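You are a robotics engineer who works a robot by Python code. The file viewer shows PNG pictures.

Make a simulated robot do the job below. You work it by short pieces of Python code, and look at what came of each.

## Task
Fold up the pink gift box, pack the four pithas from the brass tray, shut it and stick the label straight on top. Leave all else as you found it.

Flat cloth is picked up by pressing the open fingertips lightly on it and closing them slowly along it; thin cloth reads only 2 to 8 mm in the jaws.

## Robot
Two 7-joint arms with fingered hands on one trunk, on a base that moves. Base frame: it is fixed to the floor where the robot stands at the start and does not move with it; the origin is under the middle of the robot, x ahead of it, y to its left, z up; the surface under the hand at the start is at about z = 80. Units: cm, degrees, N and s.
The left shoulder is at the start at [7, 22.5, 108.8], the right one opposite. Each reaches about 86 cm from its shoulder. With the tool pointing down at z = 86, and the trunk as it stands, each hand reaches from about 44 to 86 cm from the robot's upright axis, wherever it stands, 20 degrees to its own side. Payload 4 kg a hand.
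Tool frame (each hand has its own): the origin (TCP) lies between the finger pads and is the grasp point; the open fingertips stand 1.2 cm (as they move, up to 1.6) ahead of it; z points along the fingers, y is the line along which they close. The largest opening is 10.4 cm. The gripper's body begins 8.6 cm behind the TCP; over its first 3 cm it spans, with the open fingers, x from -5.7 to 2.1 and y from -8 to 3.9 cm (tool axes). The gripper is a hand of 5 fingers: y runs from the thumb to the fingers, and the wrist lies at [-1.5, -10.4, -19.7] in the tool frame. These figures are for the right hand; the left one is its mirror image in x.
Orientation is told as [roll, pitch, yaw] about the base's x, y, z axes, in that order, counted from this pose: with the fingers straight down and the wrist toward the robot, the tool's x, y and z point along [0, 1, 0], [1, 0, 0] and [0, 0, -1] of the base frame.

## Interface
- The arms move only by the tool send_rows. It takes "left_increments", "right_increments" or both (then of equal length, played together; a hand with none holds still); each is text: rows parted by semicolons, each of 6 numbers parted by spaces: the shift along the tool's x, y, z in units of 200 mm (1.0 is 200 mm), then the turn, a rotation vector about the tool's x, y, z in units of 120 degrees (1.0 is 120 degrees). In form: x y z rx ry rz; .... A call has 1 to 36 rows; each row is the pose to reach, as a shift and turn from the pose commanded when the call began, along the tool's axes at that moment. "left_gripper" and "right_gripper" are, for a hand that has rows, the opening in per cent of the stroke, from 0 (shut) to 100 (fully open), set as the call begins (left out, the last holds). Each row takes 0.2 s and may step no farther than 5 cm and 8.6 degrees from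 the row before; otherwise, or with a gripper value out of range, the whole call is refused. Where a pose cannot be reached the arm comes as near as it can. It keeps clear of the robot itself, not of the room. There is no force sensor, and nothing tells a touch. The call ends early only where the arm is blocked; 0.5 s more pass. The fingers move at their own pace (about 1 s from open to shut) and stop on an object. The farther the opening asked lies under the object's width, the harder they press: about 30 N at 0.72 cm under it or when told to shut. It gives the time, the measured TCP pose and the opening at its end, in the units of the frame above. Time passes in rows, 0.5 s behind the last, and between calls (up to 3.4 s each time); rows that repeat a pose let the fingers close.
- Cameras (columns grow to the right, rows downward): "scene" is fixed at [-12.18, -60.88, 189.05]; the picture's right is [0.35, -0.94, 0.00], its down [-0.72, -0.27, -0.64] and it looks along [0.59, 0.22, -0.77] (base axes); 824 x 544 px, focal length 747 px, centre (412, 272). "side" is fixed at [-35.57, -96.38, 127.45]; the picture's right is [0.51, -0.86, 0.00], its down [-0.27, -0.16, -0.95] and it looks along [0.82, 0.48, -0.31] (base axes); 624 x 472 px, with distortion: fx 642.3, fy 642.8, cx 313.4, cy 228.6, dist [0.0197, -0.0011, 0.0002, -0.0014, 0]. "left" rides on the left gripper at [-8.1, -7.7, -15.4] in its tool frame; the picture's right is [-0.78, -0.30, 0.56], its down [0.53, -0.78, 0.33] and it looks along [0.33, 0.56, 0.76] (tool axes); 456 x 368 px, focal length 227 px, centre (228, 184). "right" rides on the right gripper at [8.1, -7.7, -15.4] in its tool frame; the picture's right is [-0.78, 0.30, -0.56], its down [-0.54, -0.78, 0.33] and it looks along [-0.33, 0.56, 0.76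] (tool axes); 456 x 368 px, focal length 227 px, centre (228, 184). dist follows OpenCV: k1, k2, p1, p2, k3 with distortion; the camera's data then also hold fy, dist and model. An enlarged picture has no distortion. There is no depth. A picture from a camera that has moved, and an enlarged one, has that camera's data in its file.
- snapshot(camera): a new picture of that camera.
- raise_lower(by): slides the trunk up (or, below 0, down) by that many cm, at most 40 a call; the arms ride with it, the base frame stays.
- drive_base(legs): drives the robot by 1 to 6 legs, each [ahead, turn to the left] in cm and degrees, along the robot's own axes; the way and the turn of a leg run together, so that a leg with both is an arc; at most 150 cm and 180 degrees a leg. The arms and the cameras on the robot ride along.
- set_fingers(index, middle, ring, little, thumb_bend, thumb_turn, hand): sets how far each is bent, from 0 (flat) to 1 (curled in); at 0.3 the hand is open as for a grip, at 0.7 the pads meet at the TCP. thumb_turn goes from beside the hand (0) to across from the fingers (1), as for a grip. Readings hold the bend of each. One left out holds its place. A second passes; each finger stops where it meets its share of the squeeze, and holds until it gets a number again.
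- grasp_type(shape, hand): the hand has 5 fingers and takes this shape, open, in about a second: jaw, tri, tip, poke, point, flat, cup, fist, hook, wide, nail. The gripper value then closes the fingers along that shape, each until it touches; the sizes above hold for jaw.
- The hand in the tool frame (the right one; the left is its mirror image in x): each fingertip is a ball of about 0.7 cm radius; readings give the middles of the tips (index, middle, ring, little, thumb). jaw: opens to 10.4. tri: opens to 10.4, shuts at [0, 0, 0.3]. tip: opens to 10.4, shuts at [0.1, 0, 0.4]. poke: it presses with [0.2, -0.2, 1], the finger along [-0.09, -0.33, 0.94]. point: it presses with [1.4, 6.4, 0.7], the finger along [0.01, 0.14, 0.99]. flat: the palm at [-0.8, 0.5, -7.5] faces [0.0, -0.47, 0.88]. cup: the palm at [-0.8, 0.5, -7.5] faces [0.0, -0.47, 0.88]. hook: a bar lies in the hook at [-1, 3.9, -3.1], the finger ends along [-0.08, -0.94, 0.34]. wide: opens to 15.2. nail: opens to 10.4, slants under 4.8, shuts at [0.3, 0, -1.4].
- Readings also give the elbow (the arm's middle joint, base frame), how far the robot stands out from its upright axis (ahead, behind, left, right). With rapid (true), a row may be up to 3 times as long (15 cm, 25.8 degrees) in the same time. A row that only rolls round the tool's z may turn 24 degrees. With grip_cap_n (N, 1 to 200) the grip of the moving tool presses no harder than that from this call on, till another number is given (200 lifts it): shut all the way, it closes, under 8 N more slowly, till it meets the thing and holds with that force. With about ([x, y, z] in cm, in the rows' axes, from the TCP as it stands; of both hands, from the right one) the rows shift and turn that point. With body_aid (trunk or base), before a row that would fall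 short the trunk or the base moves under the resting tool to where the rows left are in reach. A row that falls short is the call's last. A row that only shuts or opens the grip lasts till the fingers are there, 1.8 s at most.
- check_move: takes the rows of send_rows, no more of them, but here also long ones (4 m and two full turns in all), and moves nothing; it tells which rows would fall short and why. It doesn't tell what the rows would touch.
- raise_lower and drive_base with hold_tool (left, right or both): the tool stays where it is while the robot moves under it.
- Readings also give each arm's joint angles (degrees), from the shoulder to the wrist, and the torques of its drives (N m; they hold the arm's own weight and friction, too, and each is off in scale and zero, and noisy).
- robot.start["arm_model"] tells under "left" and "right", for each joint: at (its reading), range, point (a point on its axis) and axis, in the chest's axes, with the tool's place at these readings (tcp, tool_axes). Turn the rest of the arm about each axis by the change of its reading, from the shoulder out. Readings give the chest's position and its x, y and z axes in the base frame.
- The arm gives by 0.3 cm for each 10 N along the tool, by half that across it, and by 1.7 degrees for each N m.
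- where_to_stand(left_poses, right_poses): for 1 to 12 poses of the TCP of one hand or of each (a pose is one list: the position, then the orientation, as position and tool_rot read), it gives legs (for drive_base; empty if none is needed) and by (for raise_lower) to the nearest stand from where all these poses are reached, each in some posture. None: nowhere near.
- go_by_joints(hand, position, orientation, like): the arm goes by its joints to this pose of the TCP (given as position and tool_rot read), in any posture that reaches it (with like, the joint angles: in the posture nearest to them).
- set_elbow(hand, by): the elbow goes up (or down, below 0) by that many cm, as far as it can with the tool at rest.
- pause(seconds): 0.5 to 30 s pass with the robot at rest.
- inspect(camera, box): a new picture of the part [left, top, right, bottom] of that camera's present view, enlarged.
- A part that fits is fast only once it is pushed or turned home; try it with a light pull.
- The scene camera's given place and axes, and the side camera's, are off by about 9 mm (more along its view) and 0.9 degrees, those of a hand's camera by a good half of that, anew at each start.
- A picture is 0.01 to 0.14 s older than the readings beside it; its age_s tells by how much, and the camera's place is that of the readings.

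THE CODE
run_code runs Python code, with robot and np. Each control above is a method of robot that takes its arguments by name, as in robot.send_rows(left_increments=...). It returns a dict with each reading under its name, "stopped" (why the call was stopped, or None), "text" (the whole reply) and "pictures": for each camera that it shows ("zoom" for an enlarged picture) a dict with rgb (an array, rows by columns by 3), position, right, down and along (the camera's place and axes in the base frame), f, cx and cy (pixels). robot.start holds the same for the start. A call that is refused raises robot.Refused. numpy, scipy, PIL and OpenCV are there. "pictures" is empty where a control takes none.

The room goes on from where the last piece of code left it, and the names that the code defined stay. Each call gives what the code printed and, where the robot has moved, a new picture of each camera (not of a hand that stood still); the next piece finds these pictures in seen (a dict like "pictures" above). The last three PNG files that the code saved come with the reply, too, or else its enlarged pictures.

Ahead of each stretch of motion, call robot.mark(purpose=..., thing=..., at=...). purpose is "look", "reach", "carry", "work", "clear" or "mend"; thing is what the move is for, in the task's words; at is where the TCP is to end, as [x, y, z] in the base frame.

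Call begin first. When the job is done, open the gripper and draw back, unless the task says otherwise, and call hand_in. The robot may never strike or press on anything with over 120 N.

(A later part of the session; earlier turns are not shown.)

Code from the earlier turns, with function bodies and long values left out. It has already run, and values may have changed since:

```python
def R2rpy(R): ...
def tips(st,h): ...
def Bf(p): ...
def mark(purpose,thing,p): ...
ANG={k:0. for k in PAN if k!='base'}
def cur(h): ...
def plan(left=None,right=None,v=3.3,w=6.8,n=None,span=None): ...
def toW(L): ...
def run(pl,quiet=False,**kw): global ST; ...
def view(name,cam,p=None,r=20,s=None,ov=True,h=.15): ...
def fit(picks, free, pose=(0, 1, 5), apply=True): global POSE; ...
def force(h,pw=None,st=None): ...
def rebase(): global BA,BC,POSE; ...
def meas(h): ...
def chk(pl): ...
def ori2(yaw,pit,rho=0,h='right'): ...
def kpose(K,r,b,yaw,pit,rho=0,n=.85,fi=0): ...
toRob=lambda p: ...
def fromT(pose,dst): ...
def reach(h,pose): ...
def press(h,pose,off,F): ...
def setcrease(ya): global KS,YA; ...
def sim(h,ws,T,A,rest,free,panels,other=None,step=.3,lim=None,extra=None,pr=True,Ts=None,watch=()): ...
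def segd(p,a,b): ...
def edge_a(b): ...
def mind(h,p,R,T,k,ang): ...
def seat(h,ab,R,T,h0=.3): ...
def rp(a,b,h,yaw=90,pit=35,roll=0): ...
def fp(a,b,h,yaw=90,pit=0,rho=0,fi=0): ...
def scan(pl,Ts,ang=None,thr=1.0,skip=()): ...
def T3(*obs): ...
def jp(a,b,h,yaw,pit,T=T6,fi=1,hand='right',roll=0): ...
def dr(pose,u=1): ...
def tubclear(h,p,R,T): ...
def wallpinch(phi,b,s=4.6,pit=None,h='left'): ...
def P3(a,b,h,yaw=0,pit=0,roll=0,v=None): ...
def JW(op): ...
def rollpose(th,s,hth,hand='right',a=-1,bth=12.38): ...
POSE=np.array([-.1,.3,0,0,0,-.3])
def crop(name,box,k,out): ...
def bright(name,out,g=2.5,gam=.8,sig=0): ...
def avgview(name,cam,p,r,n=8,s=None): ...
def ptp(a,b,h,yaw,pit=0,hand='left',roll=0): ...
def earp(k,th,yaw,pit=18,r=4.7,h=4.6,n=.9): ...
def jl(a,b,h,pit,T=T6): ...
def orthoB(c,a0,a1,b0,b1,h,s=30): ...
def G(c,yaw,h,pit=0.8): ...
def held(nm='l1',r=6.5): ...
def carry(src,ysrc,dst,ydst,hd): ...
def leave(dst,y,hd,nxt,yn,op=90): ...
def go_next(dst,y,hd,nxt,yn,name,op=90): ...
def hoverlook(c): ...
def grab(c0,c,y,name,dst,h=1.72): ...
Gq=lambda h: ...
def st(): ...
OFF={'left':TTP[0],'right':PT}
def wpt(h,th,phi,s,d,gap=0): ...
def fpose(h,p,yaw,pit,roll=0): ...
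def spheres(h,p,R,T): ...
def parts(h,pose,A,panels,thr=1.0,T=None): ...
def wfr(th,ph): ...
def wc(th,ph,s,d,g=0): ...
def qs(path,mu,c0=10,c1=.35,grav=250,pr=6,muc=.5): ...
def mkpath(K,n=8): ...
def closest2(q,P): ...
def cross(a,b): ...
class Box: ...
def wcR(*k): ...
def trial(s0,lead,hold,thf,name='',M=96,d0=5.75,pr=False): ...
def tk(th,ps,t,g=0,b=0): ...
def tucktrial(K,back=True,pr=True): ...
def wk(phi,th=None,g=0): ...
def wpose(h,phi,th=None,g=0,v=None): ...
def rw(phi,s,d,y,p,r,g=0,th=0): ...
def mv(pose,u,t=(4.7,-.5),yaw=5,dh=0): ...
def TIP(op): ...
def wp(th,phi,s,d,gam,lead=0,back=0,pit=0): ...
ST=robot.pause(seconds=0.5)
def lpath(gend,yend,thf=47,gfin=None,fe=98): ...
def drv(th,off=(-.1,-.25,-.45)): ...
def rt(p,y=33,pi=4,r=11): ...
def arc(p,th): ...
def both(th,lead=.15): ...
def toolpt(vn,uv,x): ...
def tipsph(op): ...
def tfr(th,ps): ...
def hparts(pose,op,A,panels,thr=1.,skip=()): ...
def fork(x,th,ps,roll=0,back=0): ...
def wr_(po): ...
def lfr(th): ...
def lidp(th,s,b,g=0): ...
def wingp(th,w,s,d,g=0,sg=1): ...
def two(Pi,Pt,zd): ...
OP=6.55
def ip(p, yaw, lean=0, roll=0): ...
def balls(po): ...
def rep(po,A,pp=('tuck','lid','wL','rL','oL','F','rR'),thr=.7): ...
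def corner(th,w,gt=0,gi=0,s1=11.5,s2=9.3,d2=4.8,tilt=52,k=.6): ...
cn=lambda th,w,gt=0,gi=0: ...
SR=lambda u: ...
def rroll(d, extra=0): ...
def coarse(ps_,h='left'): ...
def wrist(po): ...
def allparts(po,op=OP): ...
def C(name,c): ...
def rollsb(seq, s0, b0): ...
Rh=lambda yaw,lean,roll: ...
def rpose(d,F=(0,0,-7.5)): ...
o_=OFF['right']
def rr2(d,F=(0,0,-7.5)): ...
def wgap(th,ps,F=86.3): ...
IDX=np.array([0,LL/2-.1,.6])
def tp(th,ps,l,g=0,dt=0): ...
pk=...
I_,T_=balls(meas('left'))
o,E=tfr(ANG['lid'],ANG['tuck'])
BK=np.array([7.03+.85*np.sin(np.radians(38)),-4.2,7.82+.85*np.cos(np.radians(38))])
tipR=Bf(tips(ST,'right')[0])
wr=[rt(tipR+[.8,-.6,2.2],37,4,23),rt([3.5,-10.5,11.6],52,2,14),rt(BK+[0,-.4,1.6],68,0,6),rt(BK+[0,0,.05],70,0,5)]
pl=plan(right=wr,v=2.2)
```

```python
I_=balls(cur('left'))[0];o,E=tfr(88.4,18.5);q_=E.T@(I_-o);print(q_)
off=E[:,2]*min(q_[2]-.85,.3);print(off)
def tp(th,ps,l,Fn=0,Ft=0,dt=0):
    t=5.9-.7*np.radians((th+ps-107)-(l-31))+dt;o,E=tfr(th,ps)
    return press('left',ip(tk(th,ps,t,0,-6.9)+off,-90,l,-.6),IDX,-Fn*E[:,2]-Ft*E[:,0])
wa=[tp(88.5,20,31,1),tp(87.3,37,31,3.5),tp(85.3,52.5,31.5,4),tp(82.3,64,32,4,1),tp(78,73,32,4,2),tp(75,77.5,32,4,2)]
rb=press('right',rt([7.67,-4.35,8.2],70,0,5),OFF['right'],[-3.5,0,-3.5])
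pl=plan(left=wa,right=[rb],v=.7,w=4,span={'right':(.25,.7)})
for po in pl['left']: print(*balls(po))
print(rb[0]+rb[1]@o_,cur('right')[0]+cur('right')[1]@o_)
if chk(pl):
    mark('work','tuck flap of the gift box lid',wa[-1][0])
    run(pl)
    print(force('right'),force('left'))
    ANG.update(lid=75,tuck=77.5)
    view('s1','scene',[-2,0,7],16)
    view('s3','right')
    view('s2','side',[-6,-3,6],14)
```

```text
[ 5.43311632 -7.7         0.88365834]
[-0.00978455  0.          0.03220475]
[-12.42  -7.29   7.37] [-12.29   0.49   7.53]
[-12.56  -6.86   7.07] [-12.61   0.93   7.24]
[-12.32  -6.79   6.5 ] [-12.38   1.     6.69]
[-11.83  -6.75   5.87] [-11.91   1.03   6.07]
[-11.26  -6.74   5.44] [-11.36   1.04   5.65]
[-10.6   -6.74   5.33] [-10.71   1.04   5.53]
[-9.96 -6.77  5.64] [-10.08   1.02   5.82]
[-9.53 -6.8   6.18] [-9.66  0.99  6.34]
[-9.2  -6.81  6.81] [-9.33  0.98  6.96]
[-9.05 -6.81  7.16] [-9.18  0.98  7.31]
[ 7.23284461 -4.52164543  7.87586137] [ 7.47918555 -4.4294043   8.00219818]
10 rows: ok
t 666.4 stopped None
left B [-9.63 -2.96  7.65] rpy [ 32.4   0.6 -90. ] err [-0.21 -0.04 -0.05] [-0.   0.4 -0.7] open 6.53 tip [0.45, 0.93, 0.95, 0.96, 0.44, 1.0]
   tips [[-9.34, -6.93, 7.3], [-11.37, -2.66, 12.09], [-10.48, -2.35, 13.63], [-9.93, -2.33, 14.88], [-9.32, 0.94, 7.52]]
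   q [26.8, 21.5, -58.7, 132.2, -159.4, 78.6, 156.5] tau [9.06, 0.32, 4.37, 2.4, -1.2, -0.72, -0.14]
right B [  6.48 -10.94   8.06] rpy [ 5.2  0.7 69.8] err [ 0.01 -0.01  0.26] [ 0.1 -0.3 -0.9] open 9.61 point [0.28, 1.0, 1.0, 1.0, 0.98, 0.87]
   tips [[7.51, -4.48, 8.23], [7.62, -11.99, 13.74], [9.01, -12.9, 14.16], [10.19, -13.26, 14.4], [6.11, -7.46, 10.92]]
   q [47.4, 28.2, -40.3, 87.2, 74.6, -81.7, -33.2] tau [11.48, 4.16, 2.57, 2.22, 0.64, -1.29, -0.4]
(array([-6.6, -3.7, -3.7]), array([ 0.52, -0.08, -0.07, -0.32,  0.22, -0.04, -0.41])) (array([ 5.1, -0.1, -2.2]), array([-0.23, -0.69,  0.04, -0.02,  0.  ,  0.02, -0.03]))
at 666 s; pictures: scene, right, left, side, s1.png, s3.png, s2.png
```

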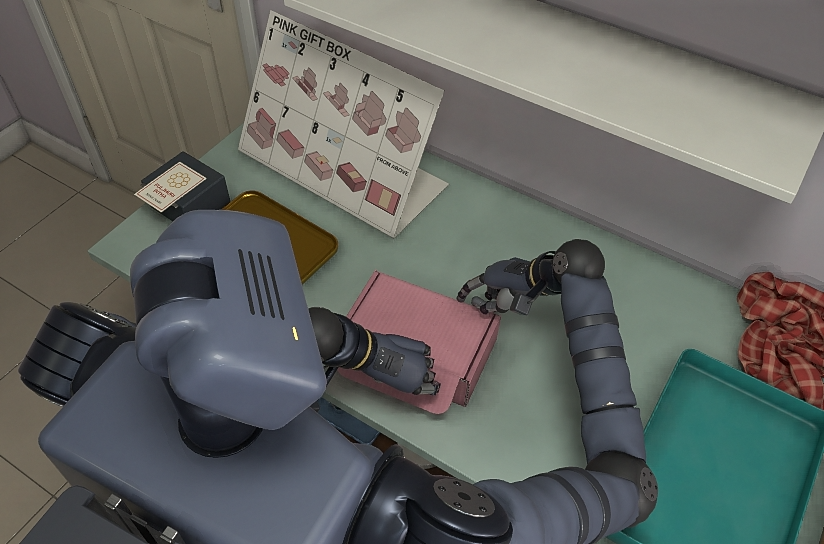

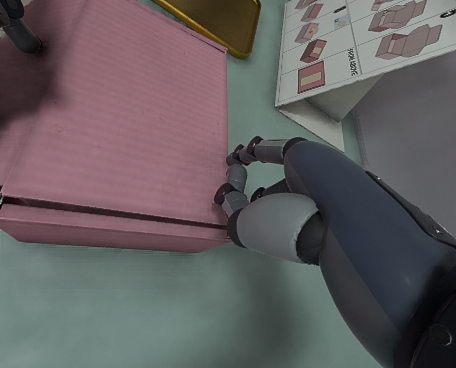

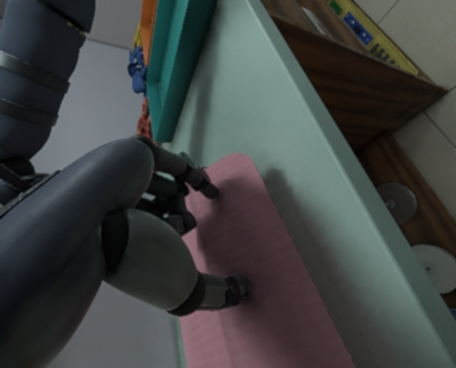

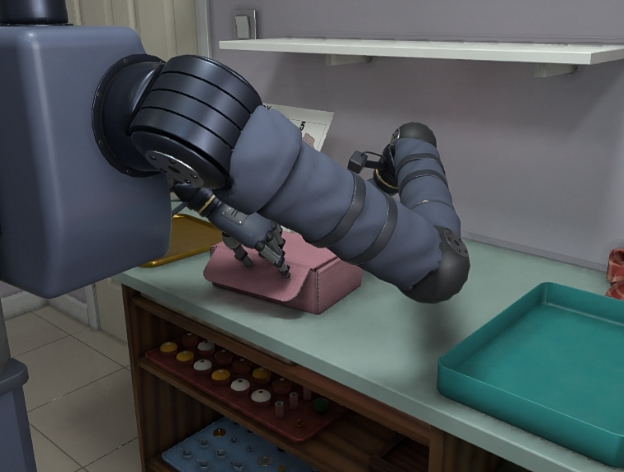

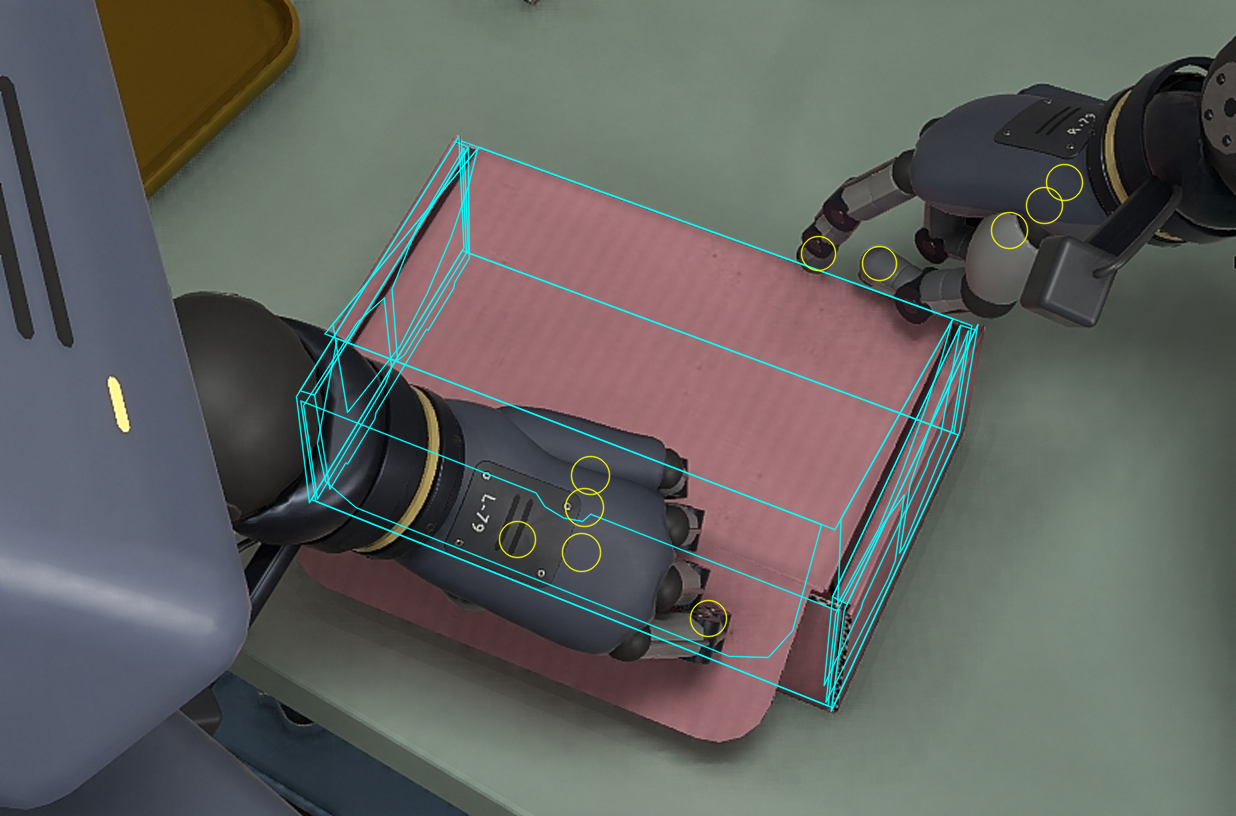

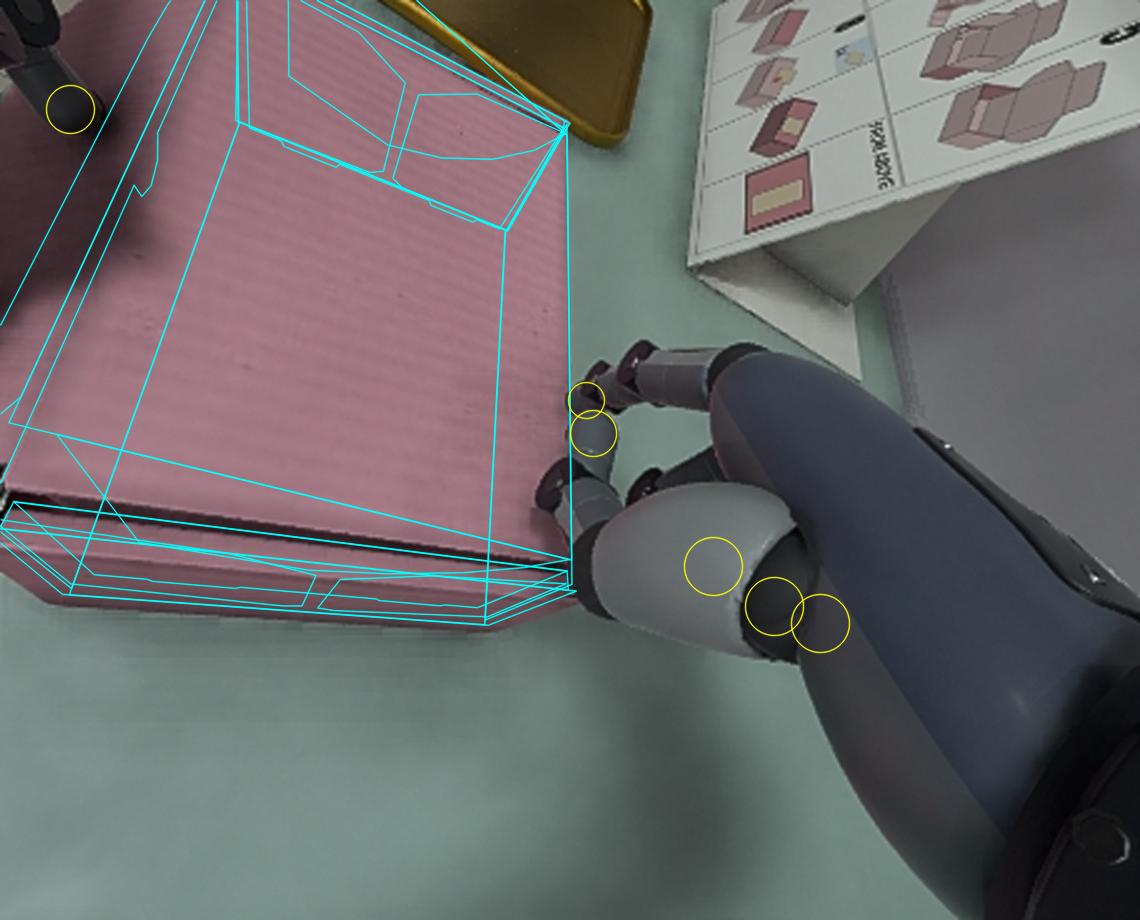

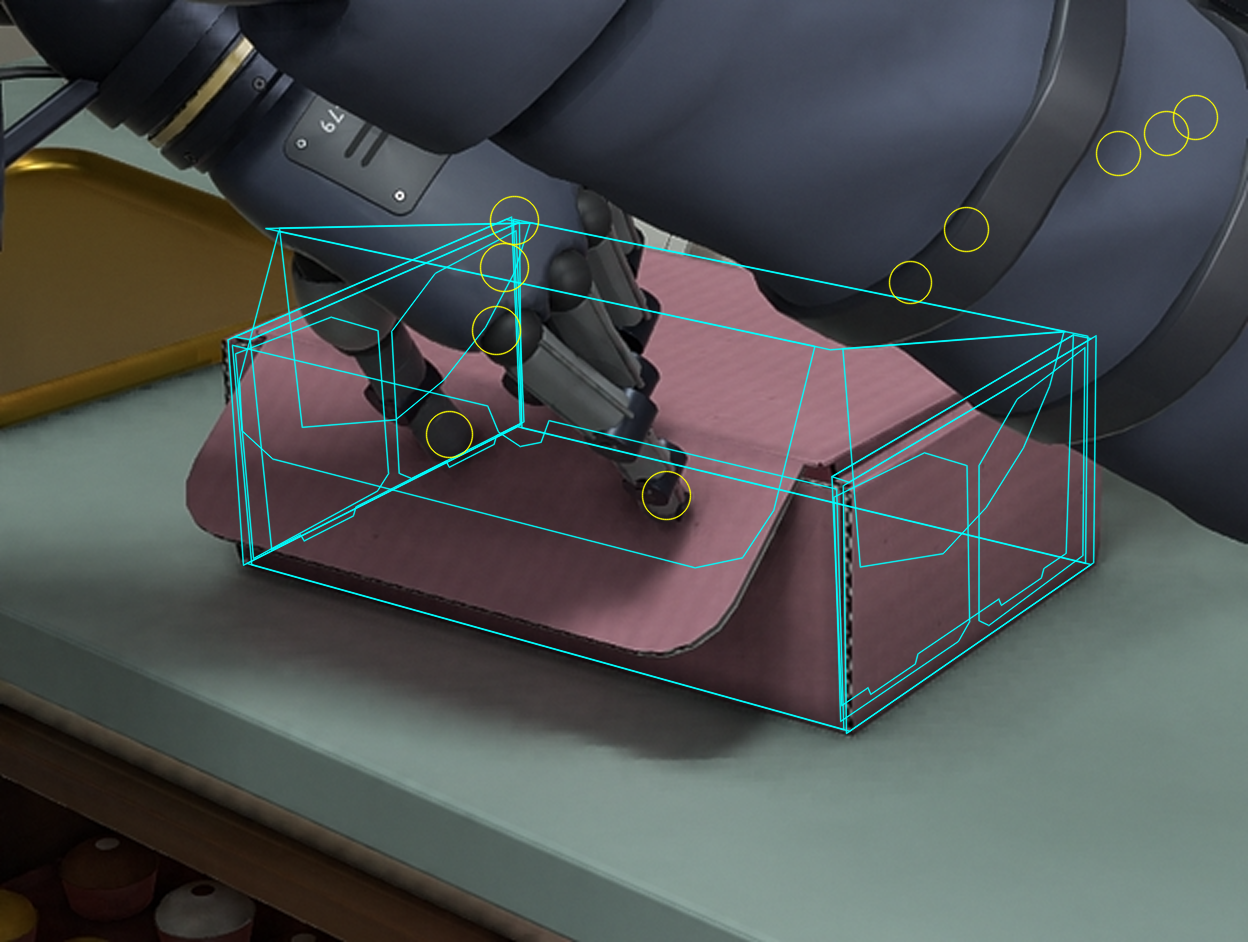

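```python
wa=[ip([-10.3,-6.9,7.7],-90,29,-.6),ip([-11.8,-6.9,8.9],-90,22,-.6),ip([-13.3,-6.9,10.4],-90,15,-.6),ip([-14.7,-6.9,11],-90,10,-.6)]
pl=plan(left=wa,right=[wr[-1]],v=1.1,w=4,span={'right':(0,.3)})
for po in pl['left']: print(*balls(po),reach('left',po))
if chk(pl):
    mark('mend','tuck flap of the gift box lid',wa[-1][0])
    run(pl)
    print(force('right'),force('left'))
    view('s1','scene',[-2,0,8],16,ov=False)
    view('s3','right',ov=False)
    view('s2','side',[-6,-3,8],15,ov=False)
```

```text
[-9.58 -6.86  7.35] [-9.67  0.93  7.5 ] 29.6
[-10.45  -6.9    7.79] [-10.49   0.89   7.94] 29.4
[-11.21  -6.9    8.37] [-11.24   0.89   8.53] 29.3
[-11.93  -6.9    9.02] [-11.96   0.89   9.17] 29.2
[-12.59  -6.9    9.76] [-12.61   0.89   9.91] 29.3
[-13.3  -6.9  10.4] [-13.32   0.89  10.56] 29.3
[-14.17  -6.9   10.83] [-14.18   0.89  10.99] 29.4
[-14.7  -6.9  11. ] [-14.71   0.89  11.16] 29.4
8 rows: ok
t 668.4 stopped None
left B [-14.88  -3.11  11.57] rpy [ 10.3   0.6 -90.2] err [-0.08 -0.1  -0.06] [-0.  -0.3 -0.2] open 6.61 tip [0.44, 0.93, 0.95, 0.96, 0.44, 1.0]
   tips [[-14.83, -7.08, 11.2], [-14.82, -2.82, 16.34], [-13.42, -2.5, 17.43], [-12.44, -2.49, 18.38], [-14.88, 0.94, 11.3]]
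   q [31.5, 14.5, -49.5, 133.0, -135.3, 96.3, 166.8] tau [8.64, -2.55, 2.74, 3.8, -0.16, -0.78, -0.02]
right B [  6.5  -10.62   7.95] rpy [ 4.9  1.  69.9] err [-0.17  0.22  0.01] [-0.1  0.1 -0.2] open 9.61 point [0.29, 1.0, 1.0, 1.0, 0.98, 0.87]
   tips [[7.39, -4.28, 8.01], [7.62, -11.63, 13.64], [9.0, -12.53, 14.07], [10.19, -12.89, 14.32], [6.11, -7.12, 10.78]]
   q [47.5, 28.1, -40.5, 87.5, 74.0, -81.8, -32.8] tau [14.3, 4.46, 4.84, 2.34, 0.53, 0.7, -0.15]
(array([ 0.3, -0.2, -0.3]), array([-0.31,  2.1 ,  0.05, -0.91,  0.18,  0.06, -0.09])) (array([-0. ,  0.3,  0.7]), array([-0.87, -1.42, -0.39,  0.47, -0.09,  0.03, -0.02]))
at 668 s; pictures: scene, left, side, s1.png, s3.png, s2.png
```

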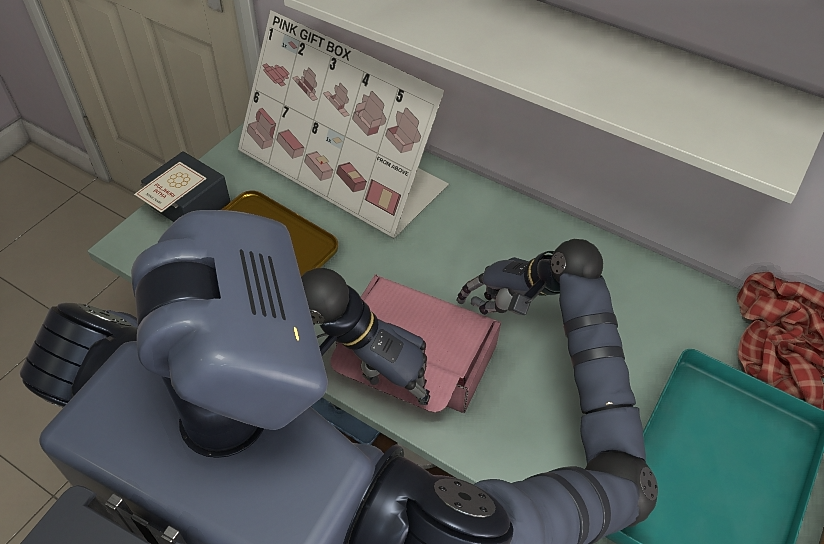

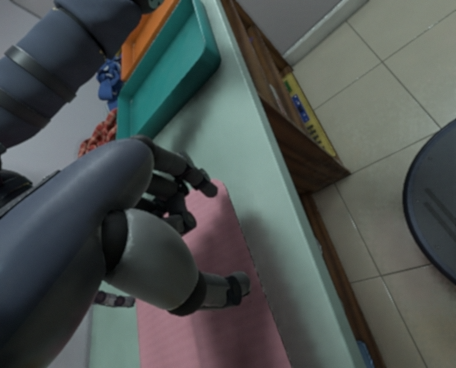

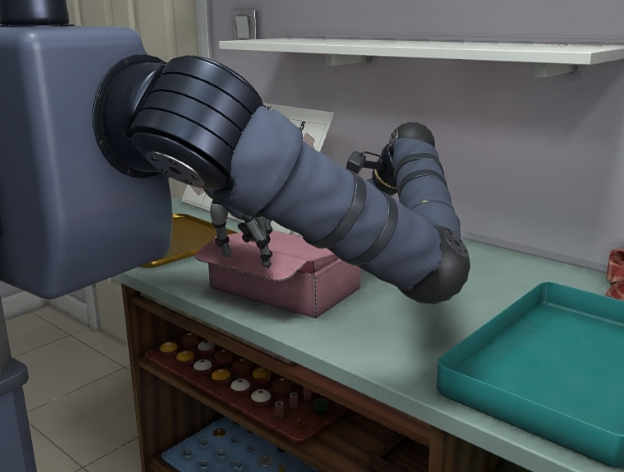

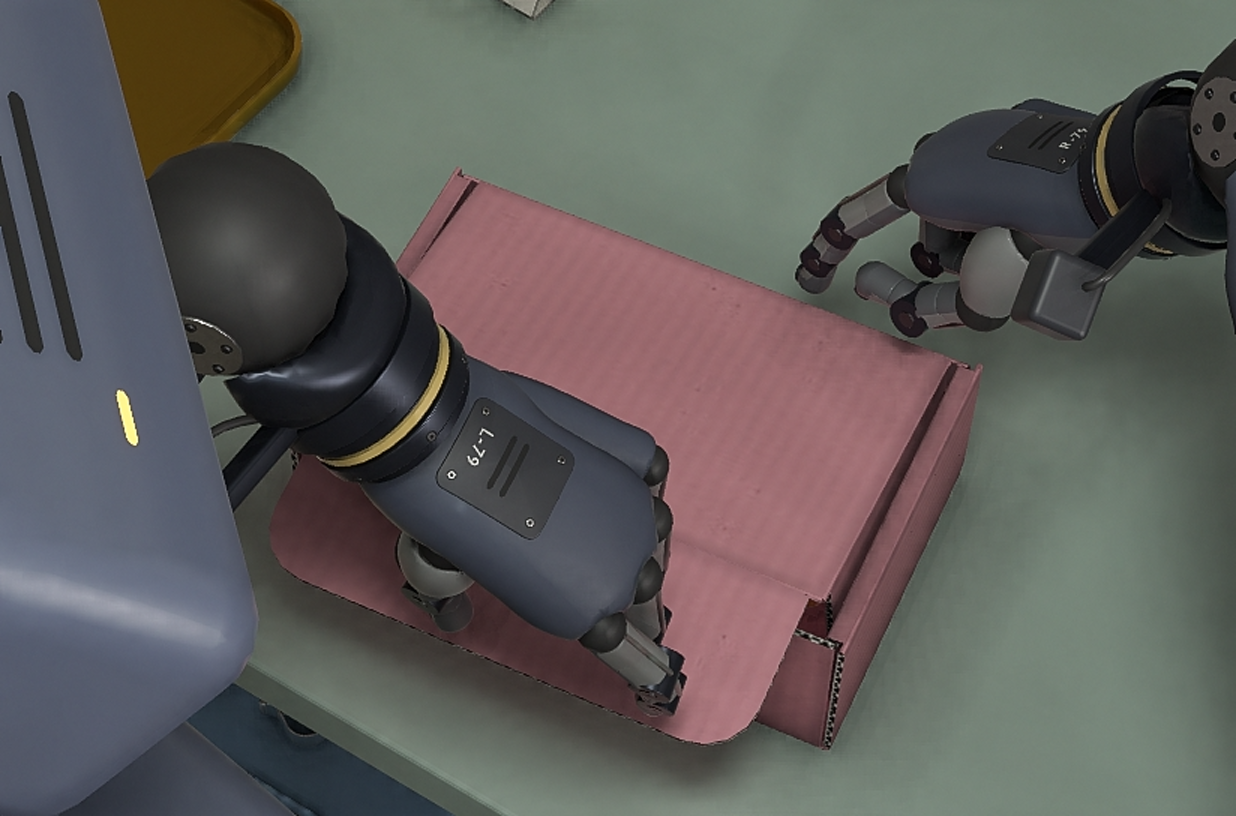

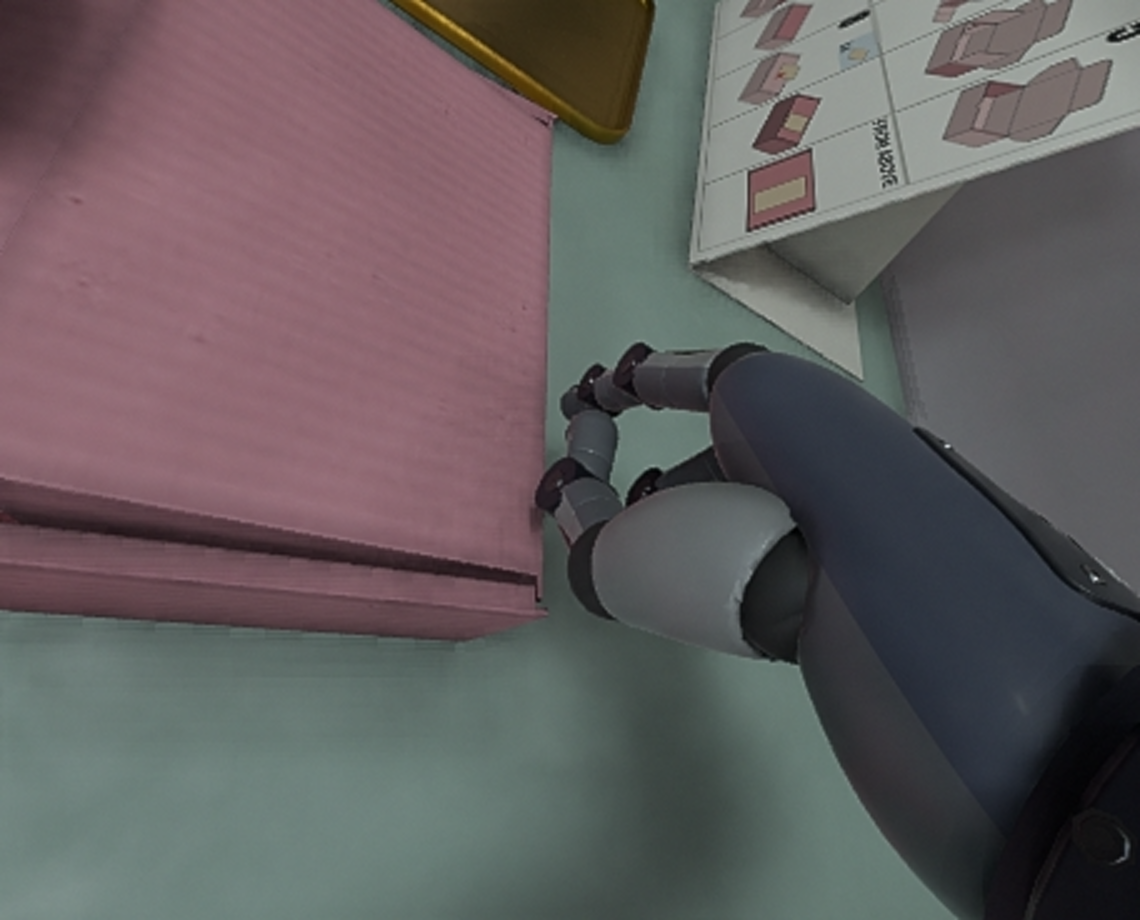

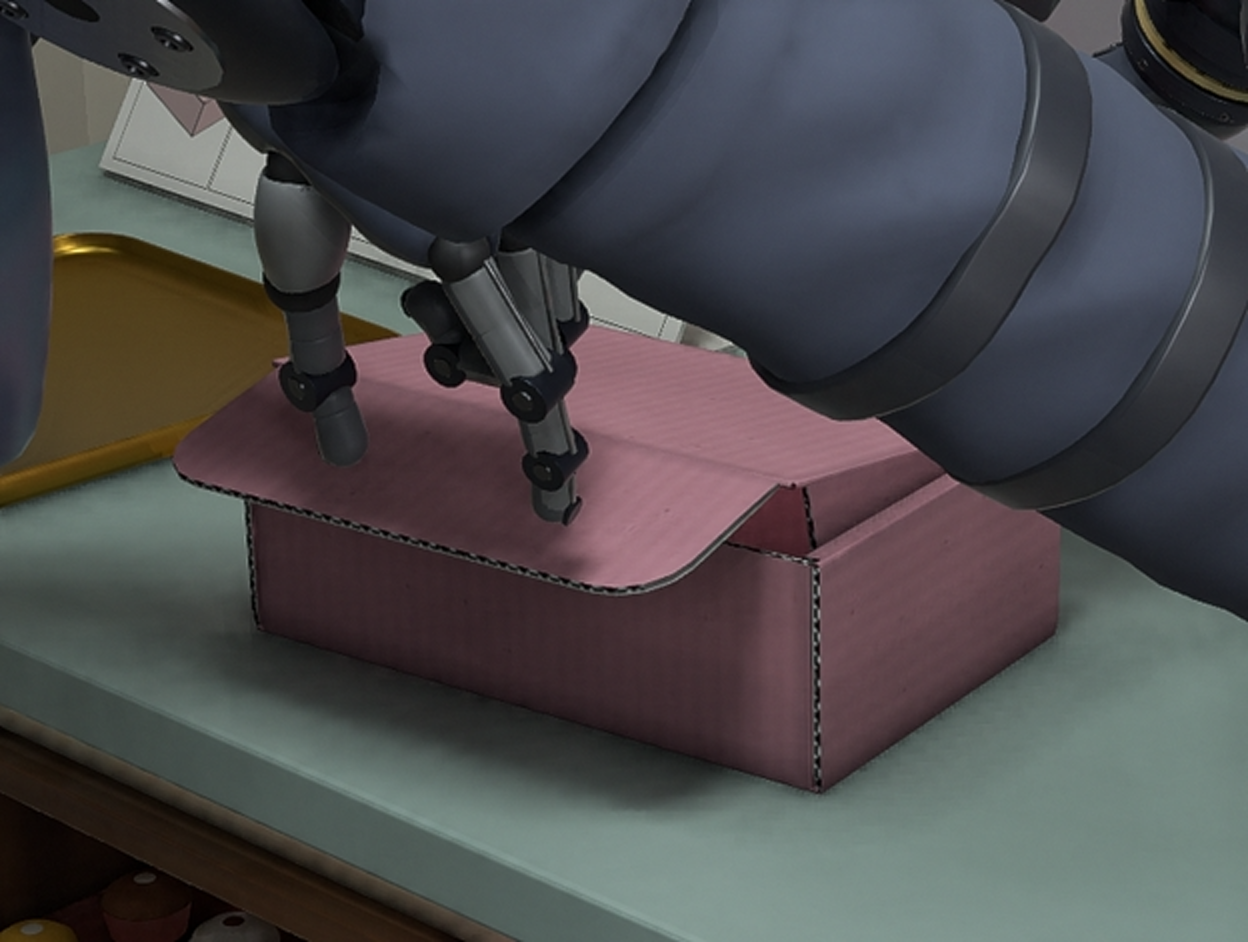

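```python
ANG.update(lid=80,tuck=28)
pk=[('s1','oR',(7.2,-19.17,.15),(979,368)),('s1','oL',(7.2,19.17,.15),(460,171)),('s1','F',(-14.57,-11.3,.15),(832,644)),('s1','lid',(28.45,-10.5,.15),(826,600)),('s1','base',(-7.18,-11.6,0),(828,749)),('s1','oR',(-7.2,-19.17,.15),(840,645)),('s1','tuck',(35.3,-7.9,.15),(676,735)),('s1','tuck',(35.3,7.9,.15),(300,579)),
 ('s3','oL',(7.2,19.17,.15),(553,116)),('s3','oR',(7.2,-19.17,.15),(546,613)),('s3','base',(7.18,-11.6,0),(462,640)),
 ('s2','base',(-7.18,11.6,0),(258,629)),('s2','base',(-7.18,-11.6,0),(820,794)),('s2','oR',(-7.2,-19.17,.15),(817,561)),('s2','lid',(28.45,-10.5,.15),(792,486)),('s2','lid',(28.45,10.5,.15),(277,363)),('s2','tuck',(35.3,7.9,.15),(205,485)),('s2','tuck',(35.3,-7.9,.15),(580,589)),('s2','base',(7.18,-11.6,0),(1058,634))]
fit(pk,['lid','tuck','F'])
rebase()
view('s1','scene',[-2,0,8],16)
view('s2','side',[-6,-3,8],15)
view('s3','left')
print(wgap(ANG['lid'],ANG['tuck']),*balls(meas('left')),Bf(tips(ST,'right')[0]).round(2),np.round(R2rpy(meas('left')[1]),1))
```

```text
pose [-0.98 -0.36  0.    0.    0.   -0.71] {'lid': 81.9, 'tuck': 21.2, 'F': 89.7} res [0.26 0.1  0.1  0.13 0.04 0.13 0.29 0.1  0.18 0.2  0.14 0.15 0.08 0.09
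 0.16 0.06 0.23 0.44 0.1 ]
box [ 53.83 -37.37  79.79] -3.9
(np.float64(1.64), np.float64(1.53), array([-13.25,   8.21])) [-13.73  -6.82  10.94] [-13.81   0.97  11.1 ] [ 8.42 -3.82  8.01] [ 10.3   0.6 -89.5]
at 668 s; pictures: s1.png, s2.png, s3.png
```

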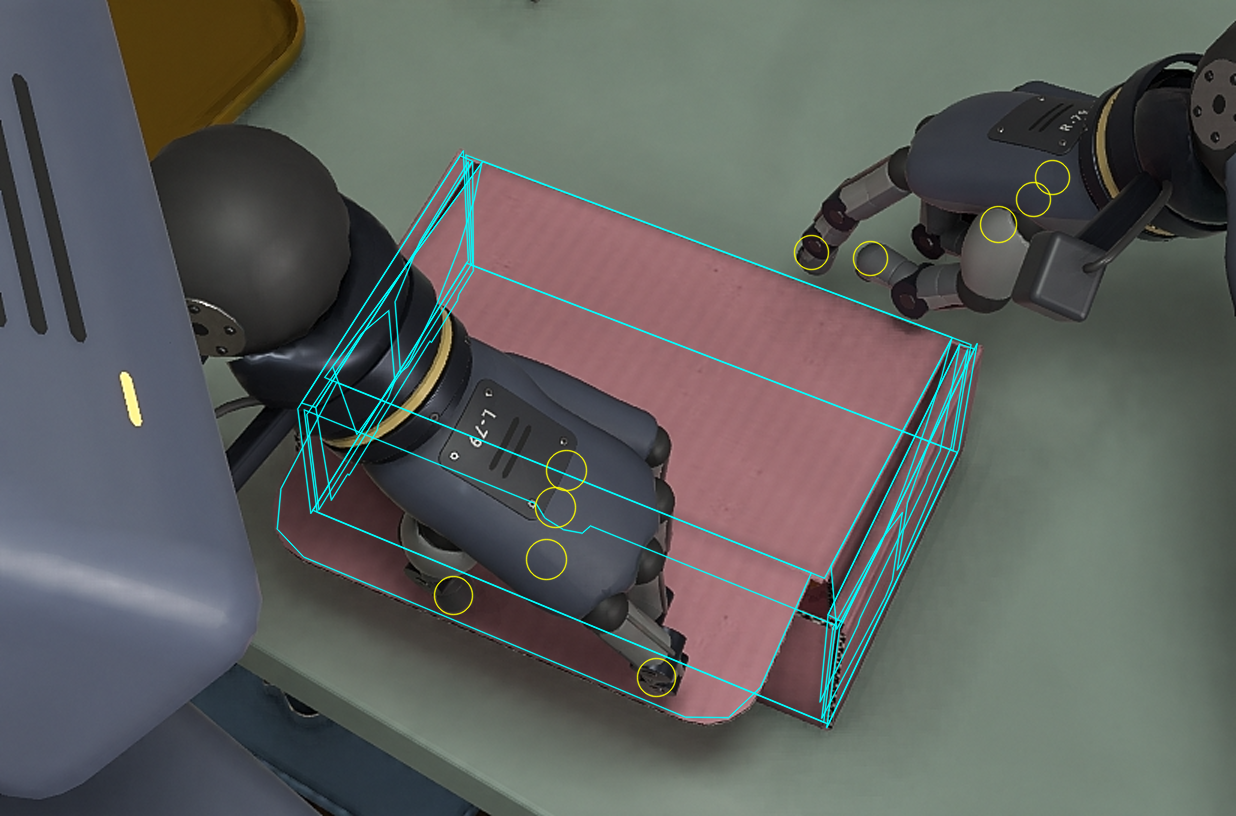

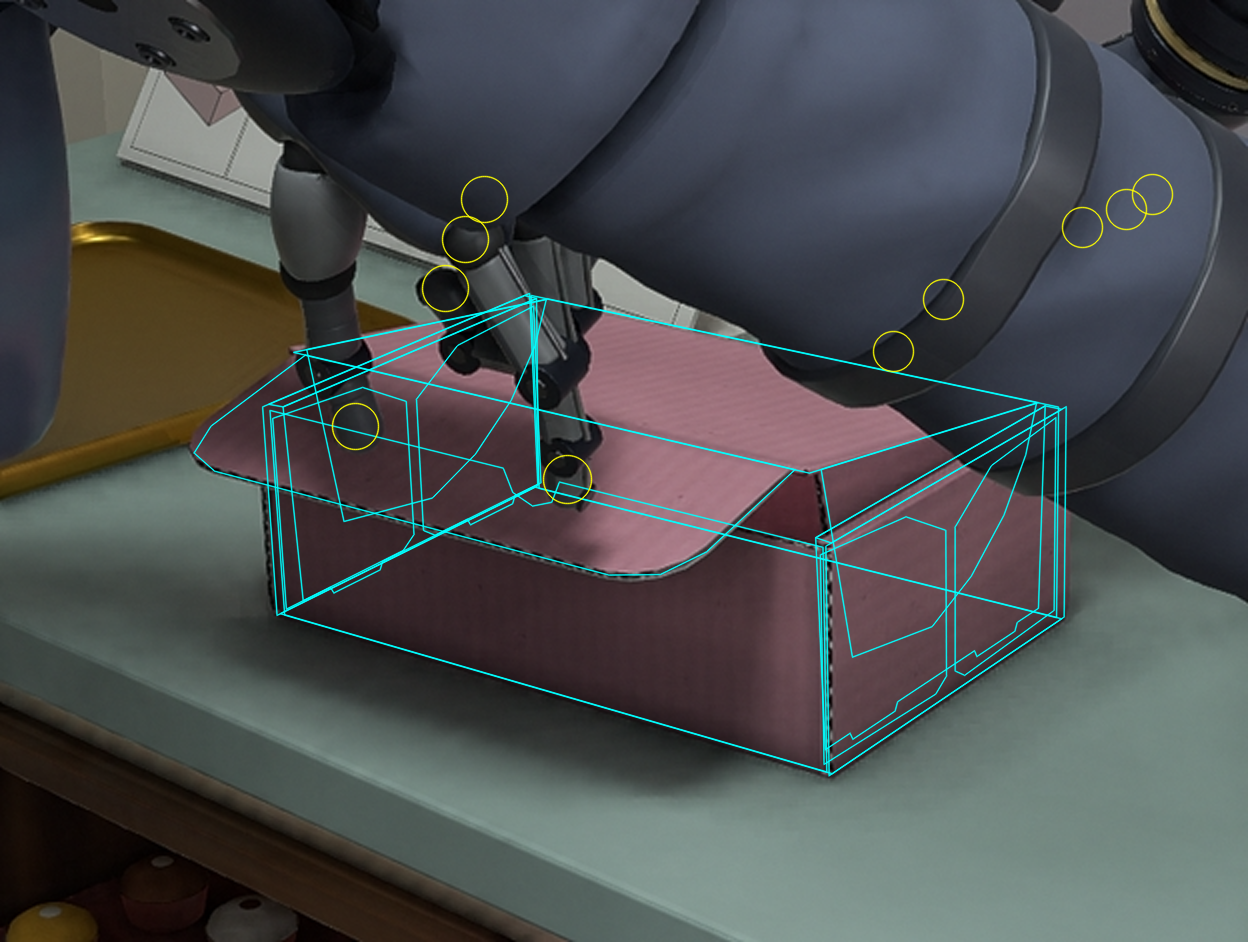

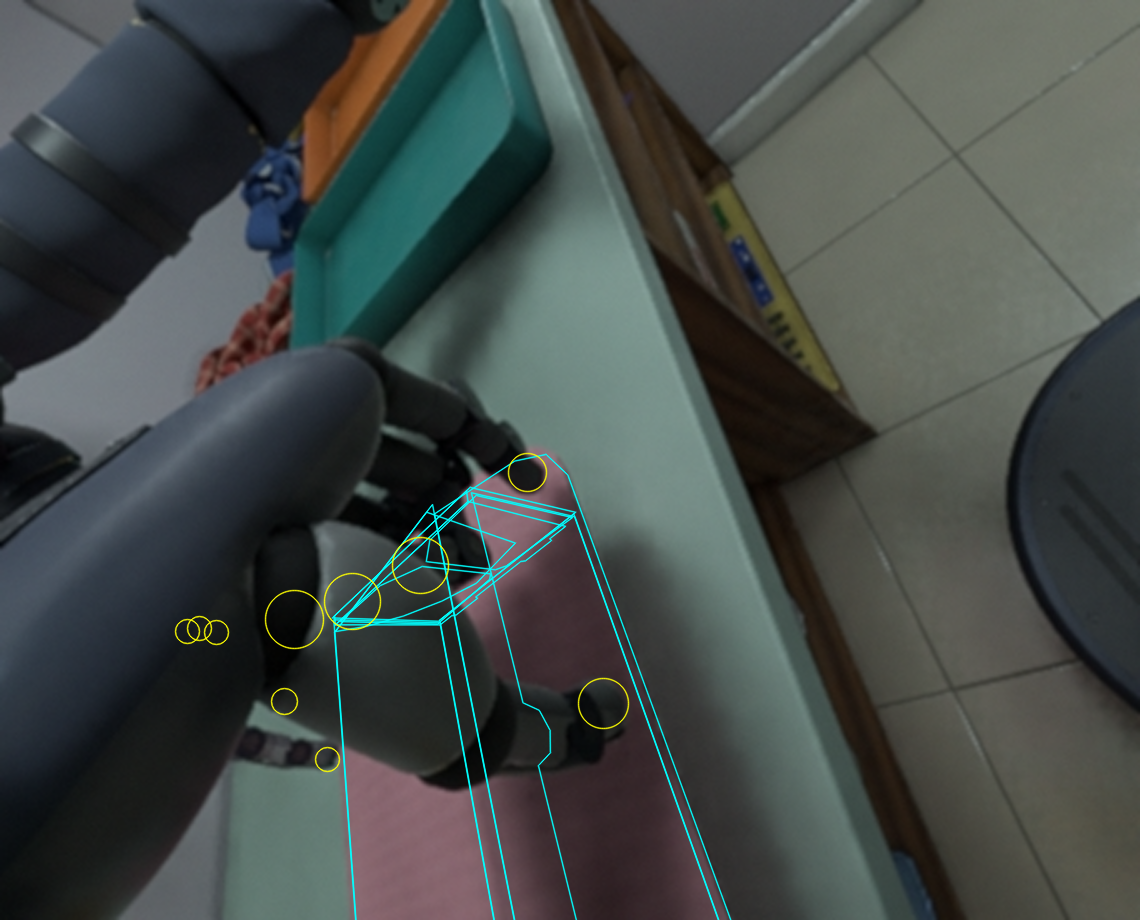

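```python
def ik(a,h):
    x,y=7.03-a,h-7.82;d=np.hypot(x,y);ps=np.degrees(np.arccos((d*d-13.75**2-6.85**2)/(2*13.75*6.85)));th=np.degrees(np.arctan2(x,y)-np.arctan2(6.85*np.sin(np.radians(ps)),13.75+6.85*np.cos(np.radians(ps))));return round(th,1),round(ps,1)
def ep(a,h,l,F=0,g=0,de=.8):
    L=np.radians(l);u=np.array([-np.sin(L),0,np.cos(L)]);n=np.array([np.cos(L),0,np.sin(L)])
    return press('left',ip(np.array([a,-7.3,h])-de*u-(.75+g)*n,-90,l,-.6),IDX,[F,0,0])
TP=[(-13.25,8.2,9,0),(-12.4,9.15,9,2.5),(-11.1,10,10,4),(-9.6,10.3,14,4.5),(-8,10.2,21,4)]
for a,h,l,F in TP:
    th,ps=ik(a,h);po=ep(a,h,l);print((a,h),th,ps,*balls(po),reach('left',po),{k:v for k,v in hparts(po,OP,{'lid':th,'tuck':ps},['tuck','lid','F'],1).items()})
BK=np.array([7.3,-3.6,8.62]);tipR=Bf(tips(ST,'right')[0])
wr=[rt([8.2,-3.7,9.1],70,0,5),rt(BK+[.05,0,.35],70,0,5),press('right',rt(BK-[0,0,.08],70,0,5),OFF['right'],[0,0,-6])]
wa=[ip([-14.55,-7.1,9.5],-90,9.5,-.6),ep(-13.25,8.2,9,0,.5),ep(-13.25,8.2,9,0,.1)]
pl=plan(left=wa,right=wr,v=1.0,w=4)
pl2=None
if chk(pl):
    mark('reach','tuck flap of the gift box lid',wa[-1][0])
    run(pl)
    print(force('right'),force('left'))
    view('s1','scene',[-2,0,8],16)
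    view('s2','side',[-9,-3,8],10)
    view('s3','left',[-13,-3,8],8)
```

```text
(-13.25, 8.2) 81.9 21.4 [-13.87  -7.3    7.29] [-13.88   0.49   7.45] 30.8 {'tuck:index': 0.61, 'tuck:index_tip': 0.17, 'tuck:thumb': 0.59, 'tuck:thumb_tip': 0.09}
(-12.4, 9.15) 72.9 40.5 [-13.02  -7.3    8.24] [-13.03   0.49   8.4 ] 31.2 {'tuck:index': 0.59, 'tuck:index_tip': 0.2, 'tuck:thumb': 0.57, 'tuck:thumb_tip': 0.12}
(-11.1, 10) 64.4 58.8 [-11.7   -7.3    9.08] [-11.71   0.49   9.24] 31.7 {'tuck:index': 0.57, 'tuck:index_tip': 0.23, 'tuck:thumb': 0.55, 'tuck:thumb_tip': 0.14}
(-9.6, 10.3) 58.3 75.6 [-10.13  -7.3    9.34] [-10.15   0.49   9.5 ] 31.8 {'tuck:index': 0.58, 'tuck:index_tip': 0.23, 'tuck:thumb': 0.56, 'tuck:thumb_tip': 0.13, 'tuck:ring': 0.87, 'tuck:little': 0.79}
(-8, 10.2) 54.3 91.3 [-8.41 -7.3   9.18] [-8.44  0.49  9.34] 31.5 {'tuck:index': 0.58, 'tuck:index_tip': 0.23, 'tuck:thumb': 0.55, 'tuck:thumb_tip': 0.11, 'tuck:ring': 0.59, 'tuck:little': 0.38}
6 rows: ok
t 670.2 stopped None
left B [-14.07  -3.49   7.9 ] rpy [  9.1   0.7 -90. ] err [-0.02 -0.08 -0.01] [ 0.1 -0.1 -0. ] open 6.61 tip [0.44, 0.93, 0.95, 0.96, 0.45, 1.0]
   tips [[-14.01, -7.45, 7.52], [-13.91, -3.19, 12.66], [-12.49, -2.88, 13.73], [-11.49, -2.86, 14.66], [-14.14, 0.62, 7.68]]
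   q [27.4, 16.1, -51.7, 129.9, -138.2, 90.9, 163.5] tau [9.05, -1.6, 3.16, 4.24, -0.24, -0.86, -0.11]
right B [  6.33 -10.33   8.23] rpy [ 4.8  0.8 69.9] err [-0.13 -0.01  0.26] [ 0.3  0.  -0.1] open 0.0 point [0.28, 1.0, 1.0, 1.0, 0.98, 0.87]
   tips [[7.21, -3.75, 8.35], [7.43, -11.35, 13.92], [8.82, -12.25, 14.35], [10.0, -12.61, 14.61], [5.93, -6.84, 11.07]]
   q [46.0, 29.5, -40.1, 91.6, 73.6, -81.6, -30.1] tau [12.27, 4.91, 3.73, 1.95, 0.34, 0.19, -0.27]
(array([-0.9, -0.9, -3.2]), array([-0.2 ,  1.79,  0.  , -0.63,  0.2 ,  0.04, -0.19])) (array([0.9, 0.6, 1.4]), array([-0.32, -0.65, -0.34,  0.32, -0.03,  0.01, -0.07]))
at 670 s; pictures: scene, right, left, side, s1.png, s2.png, s3.png
```

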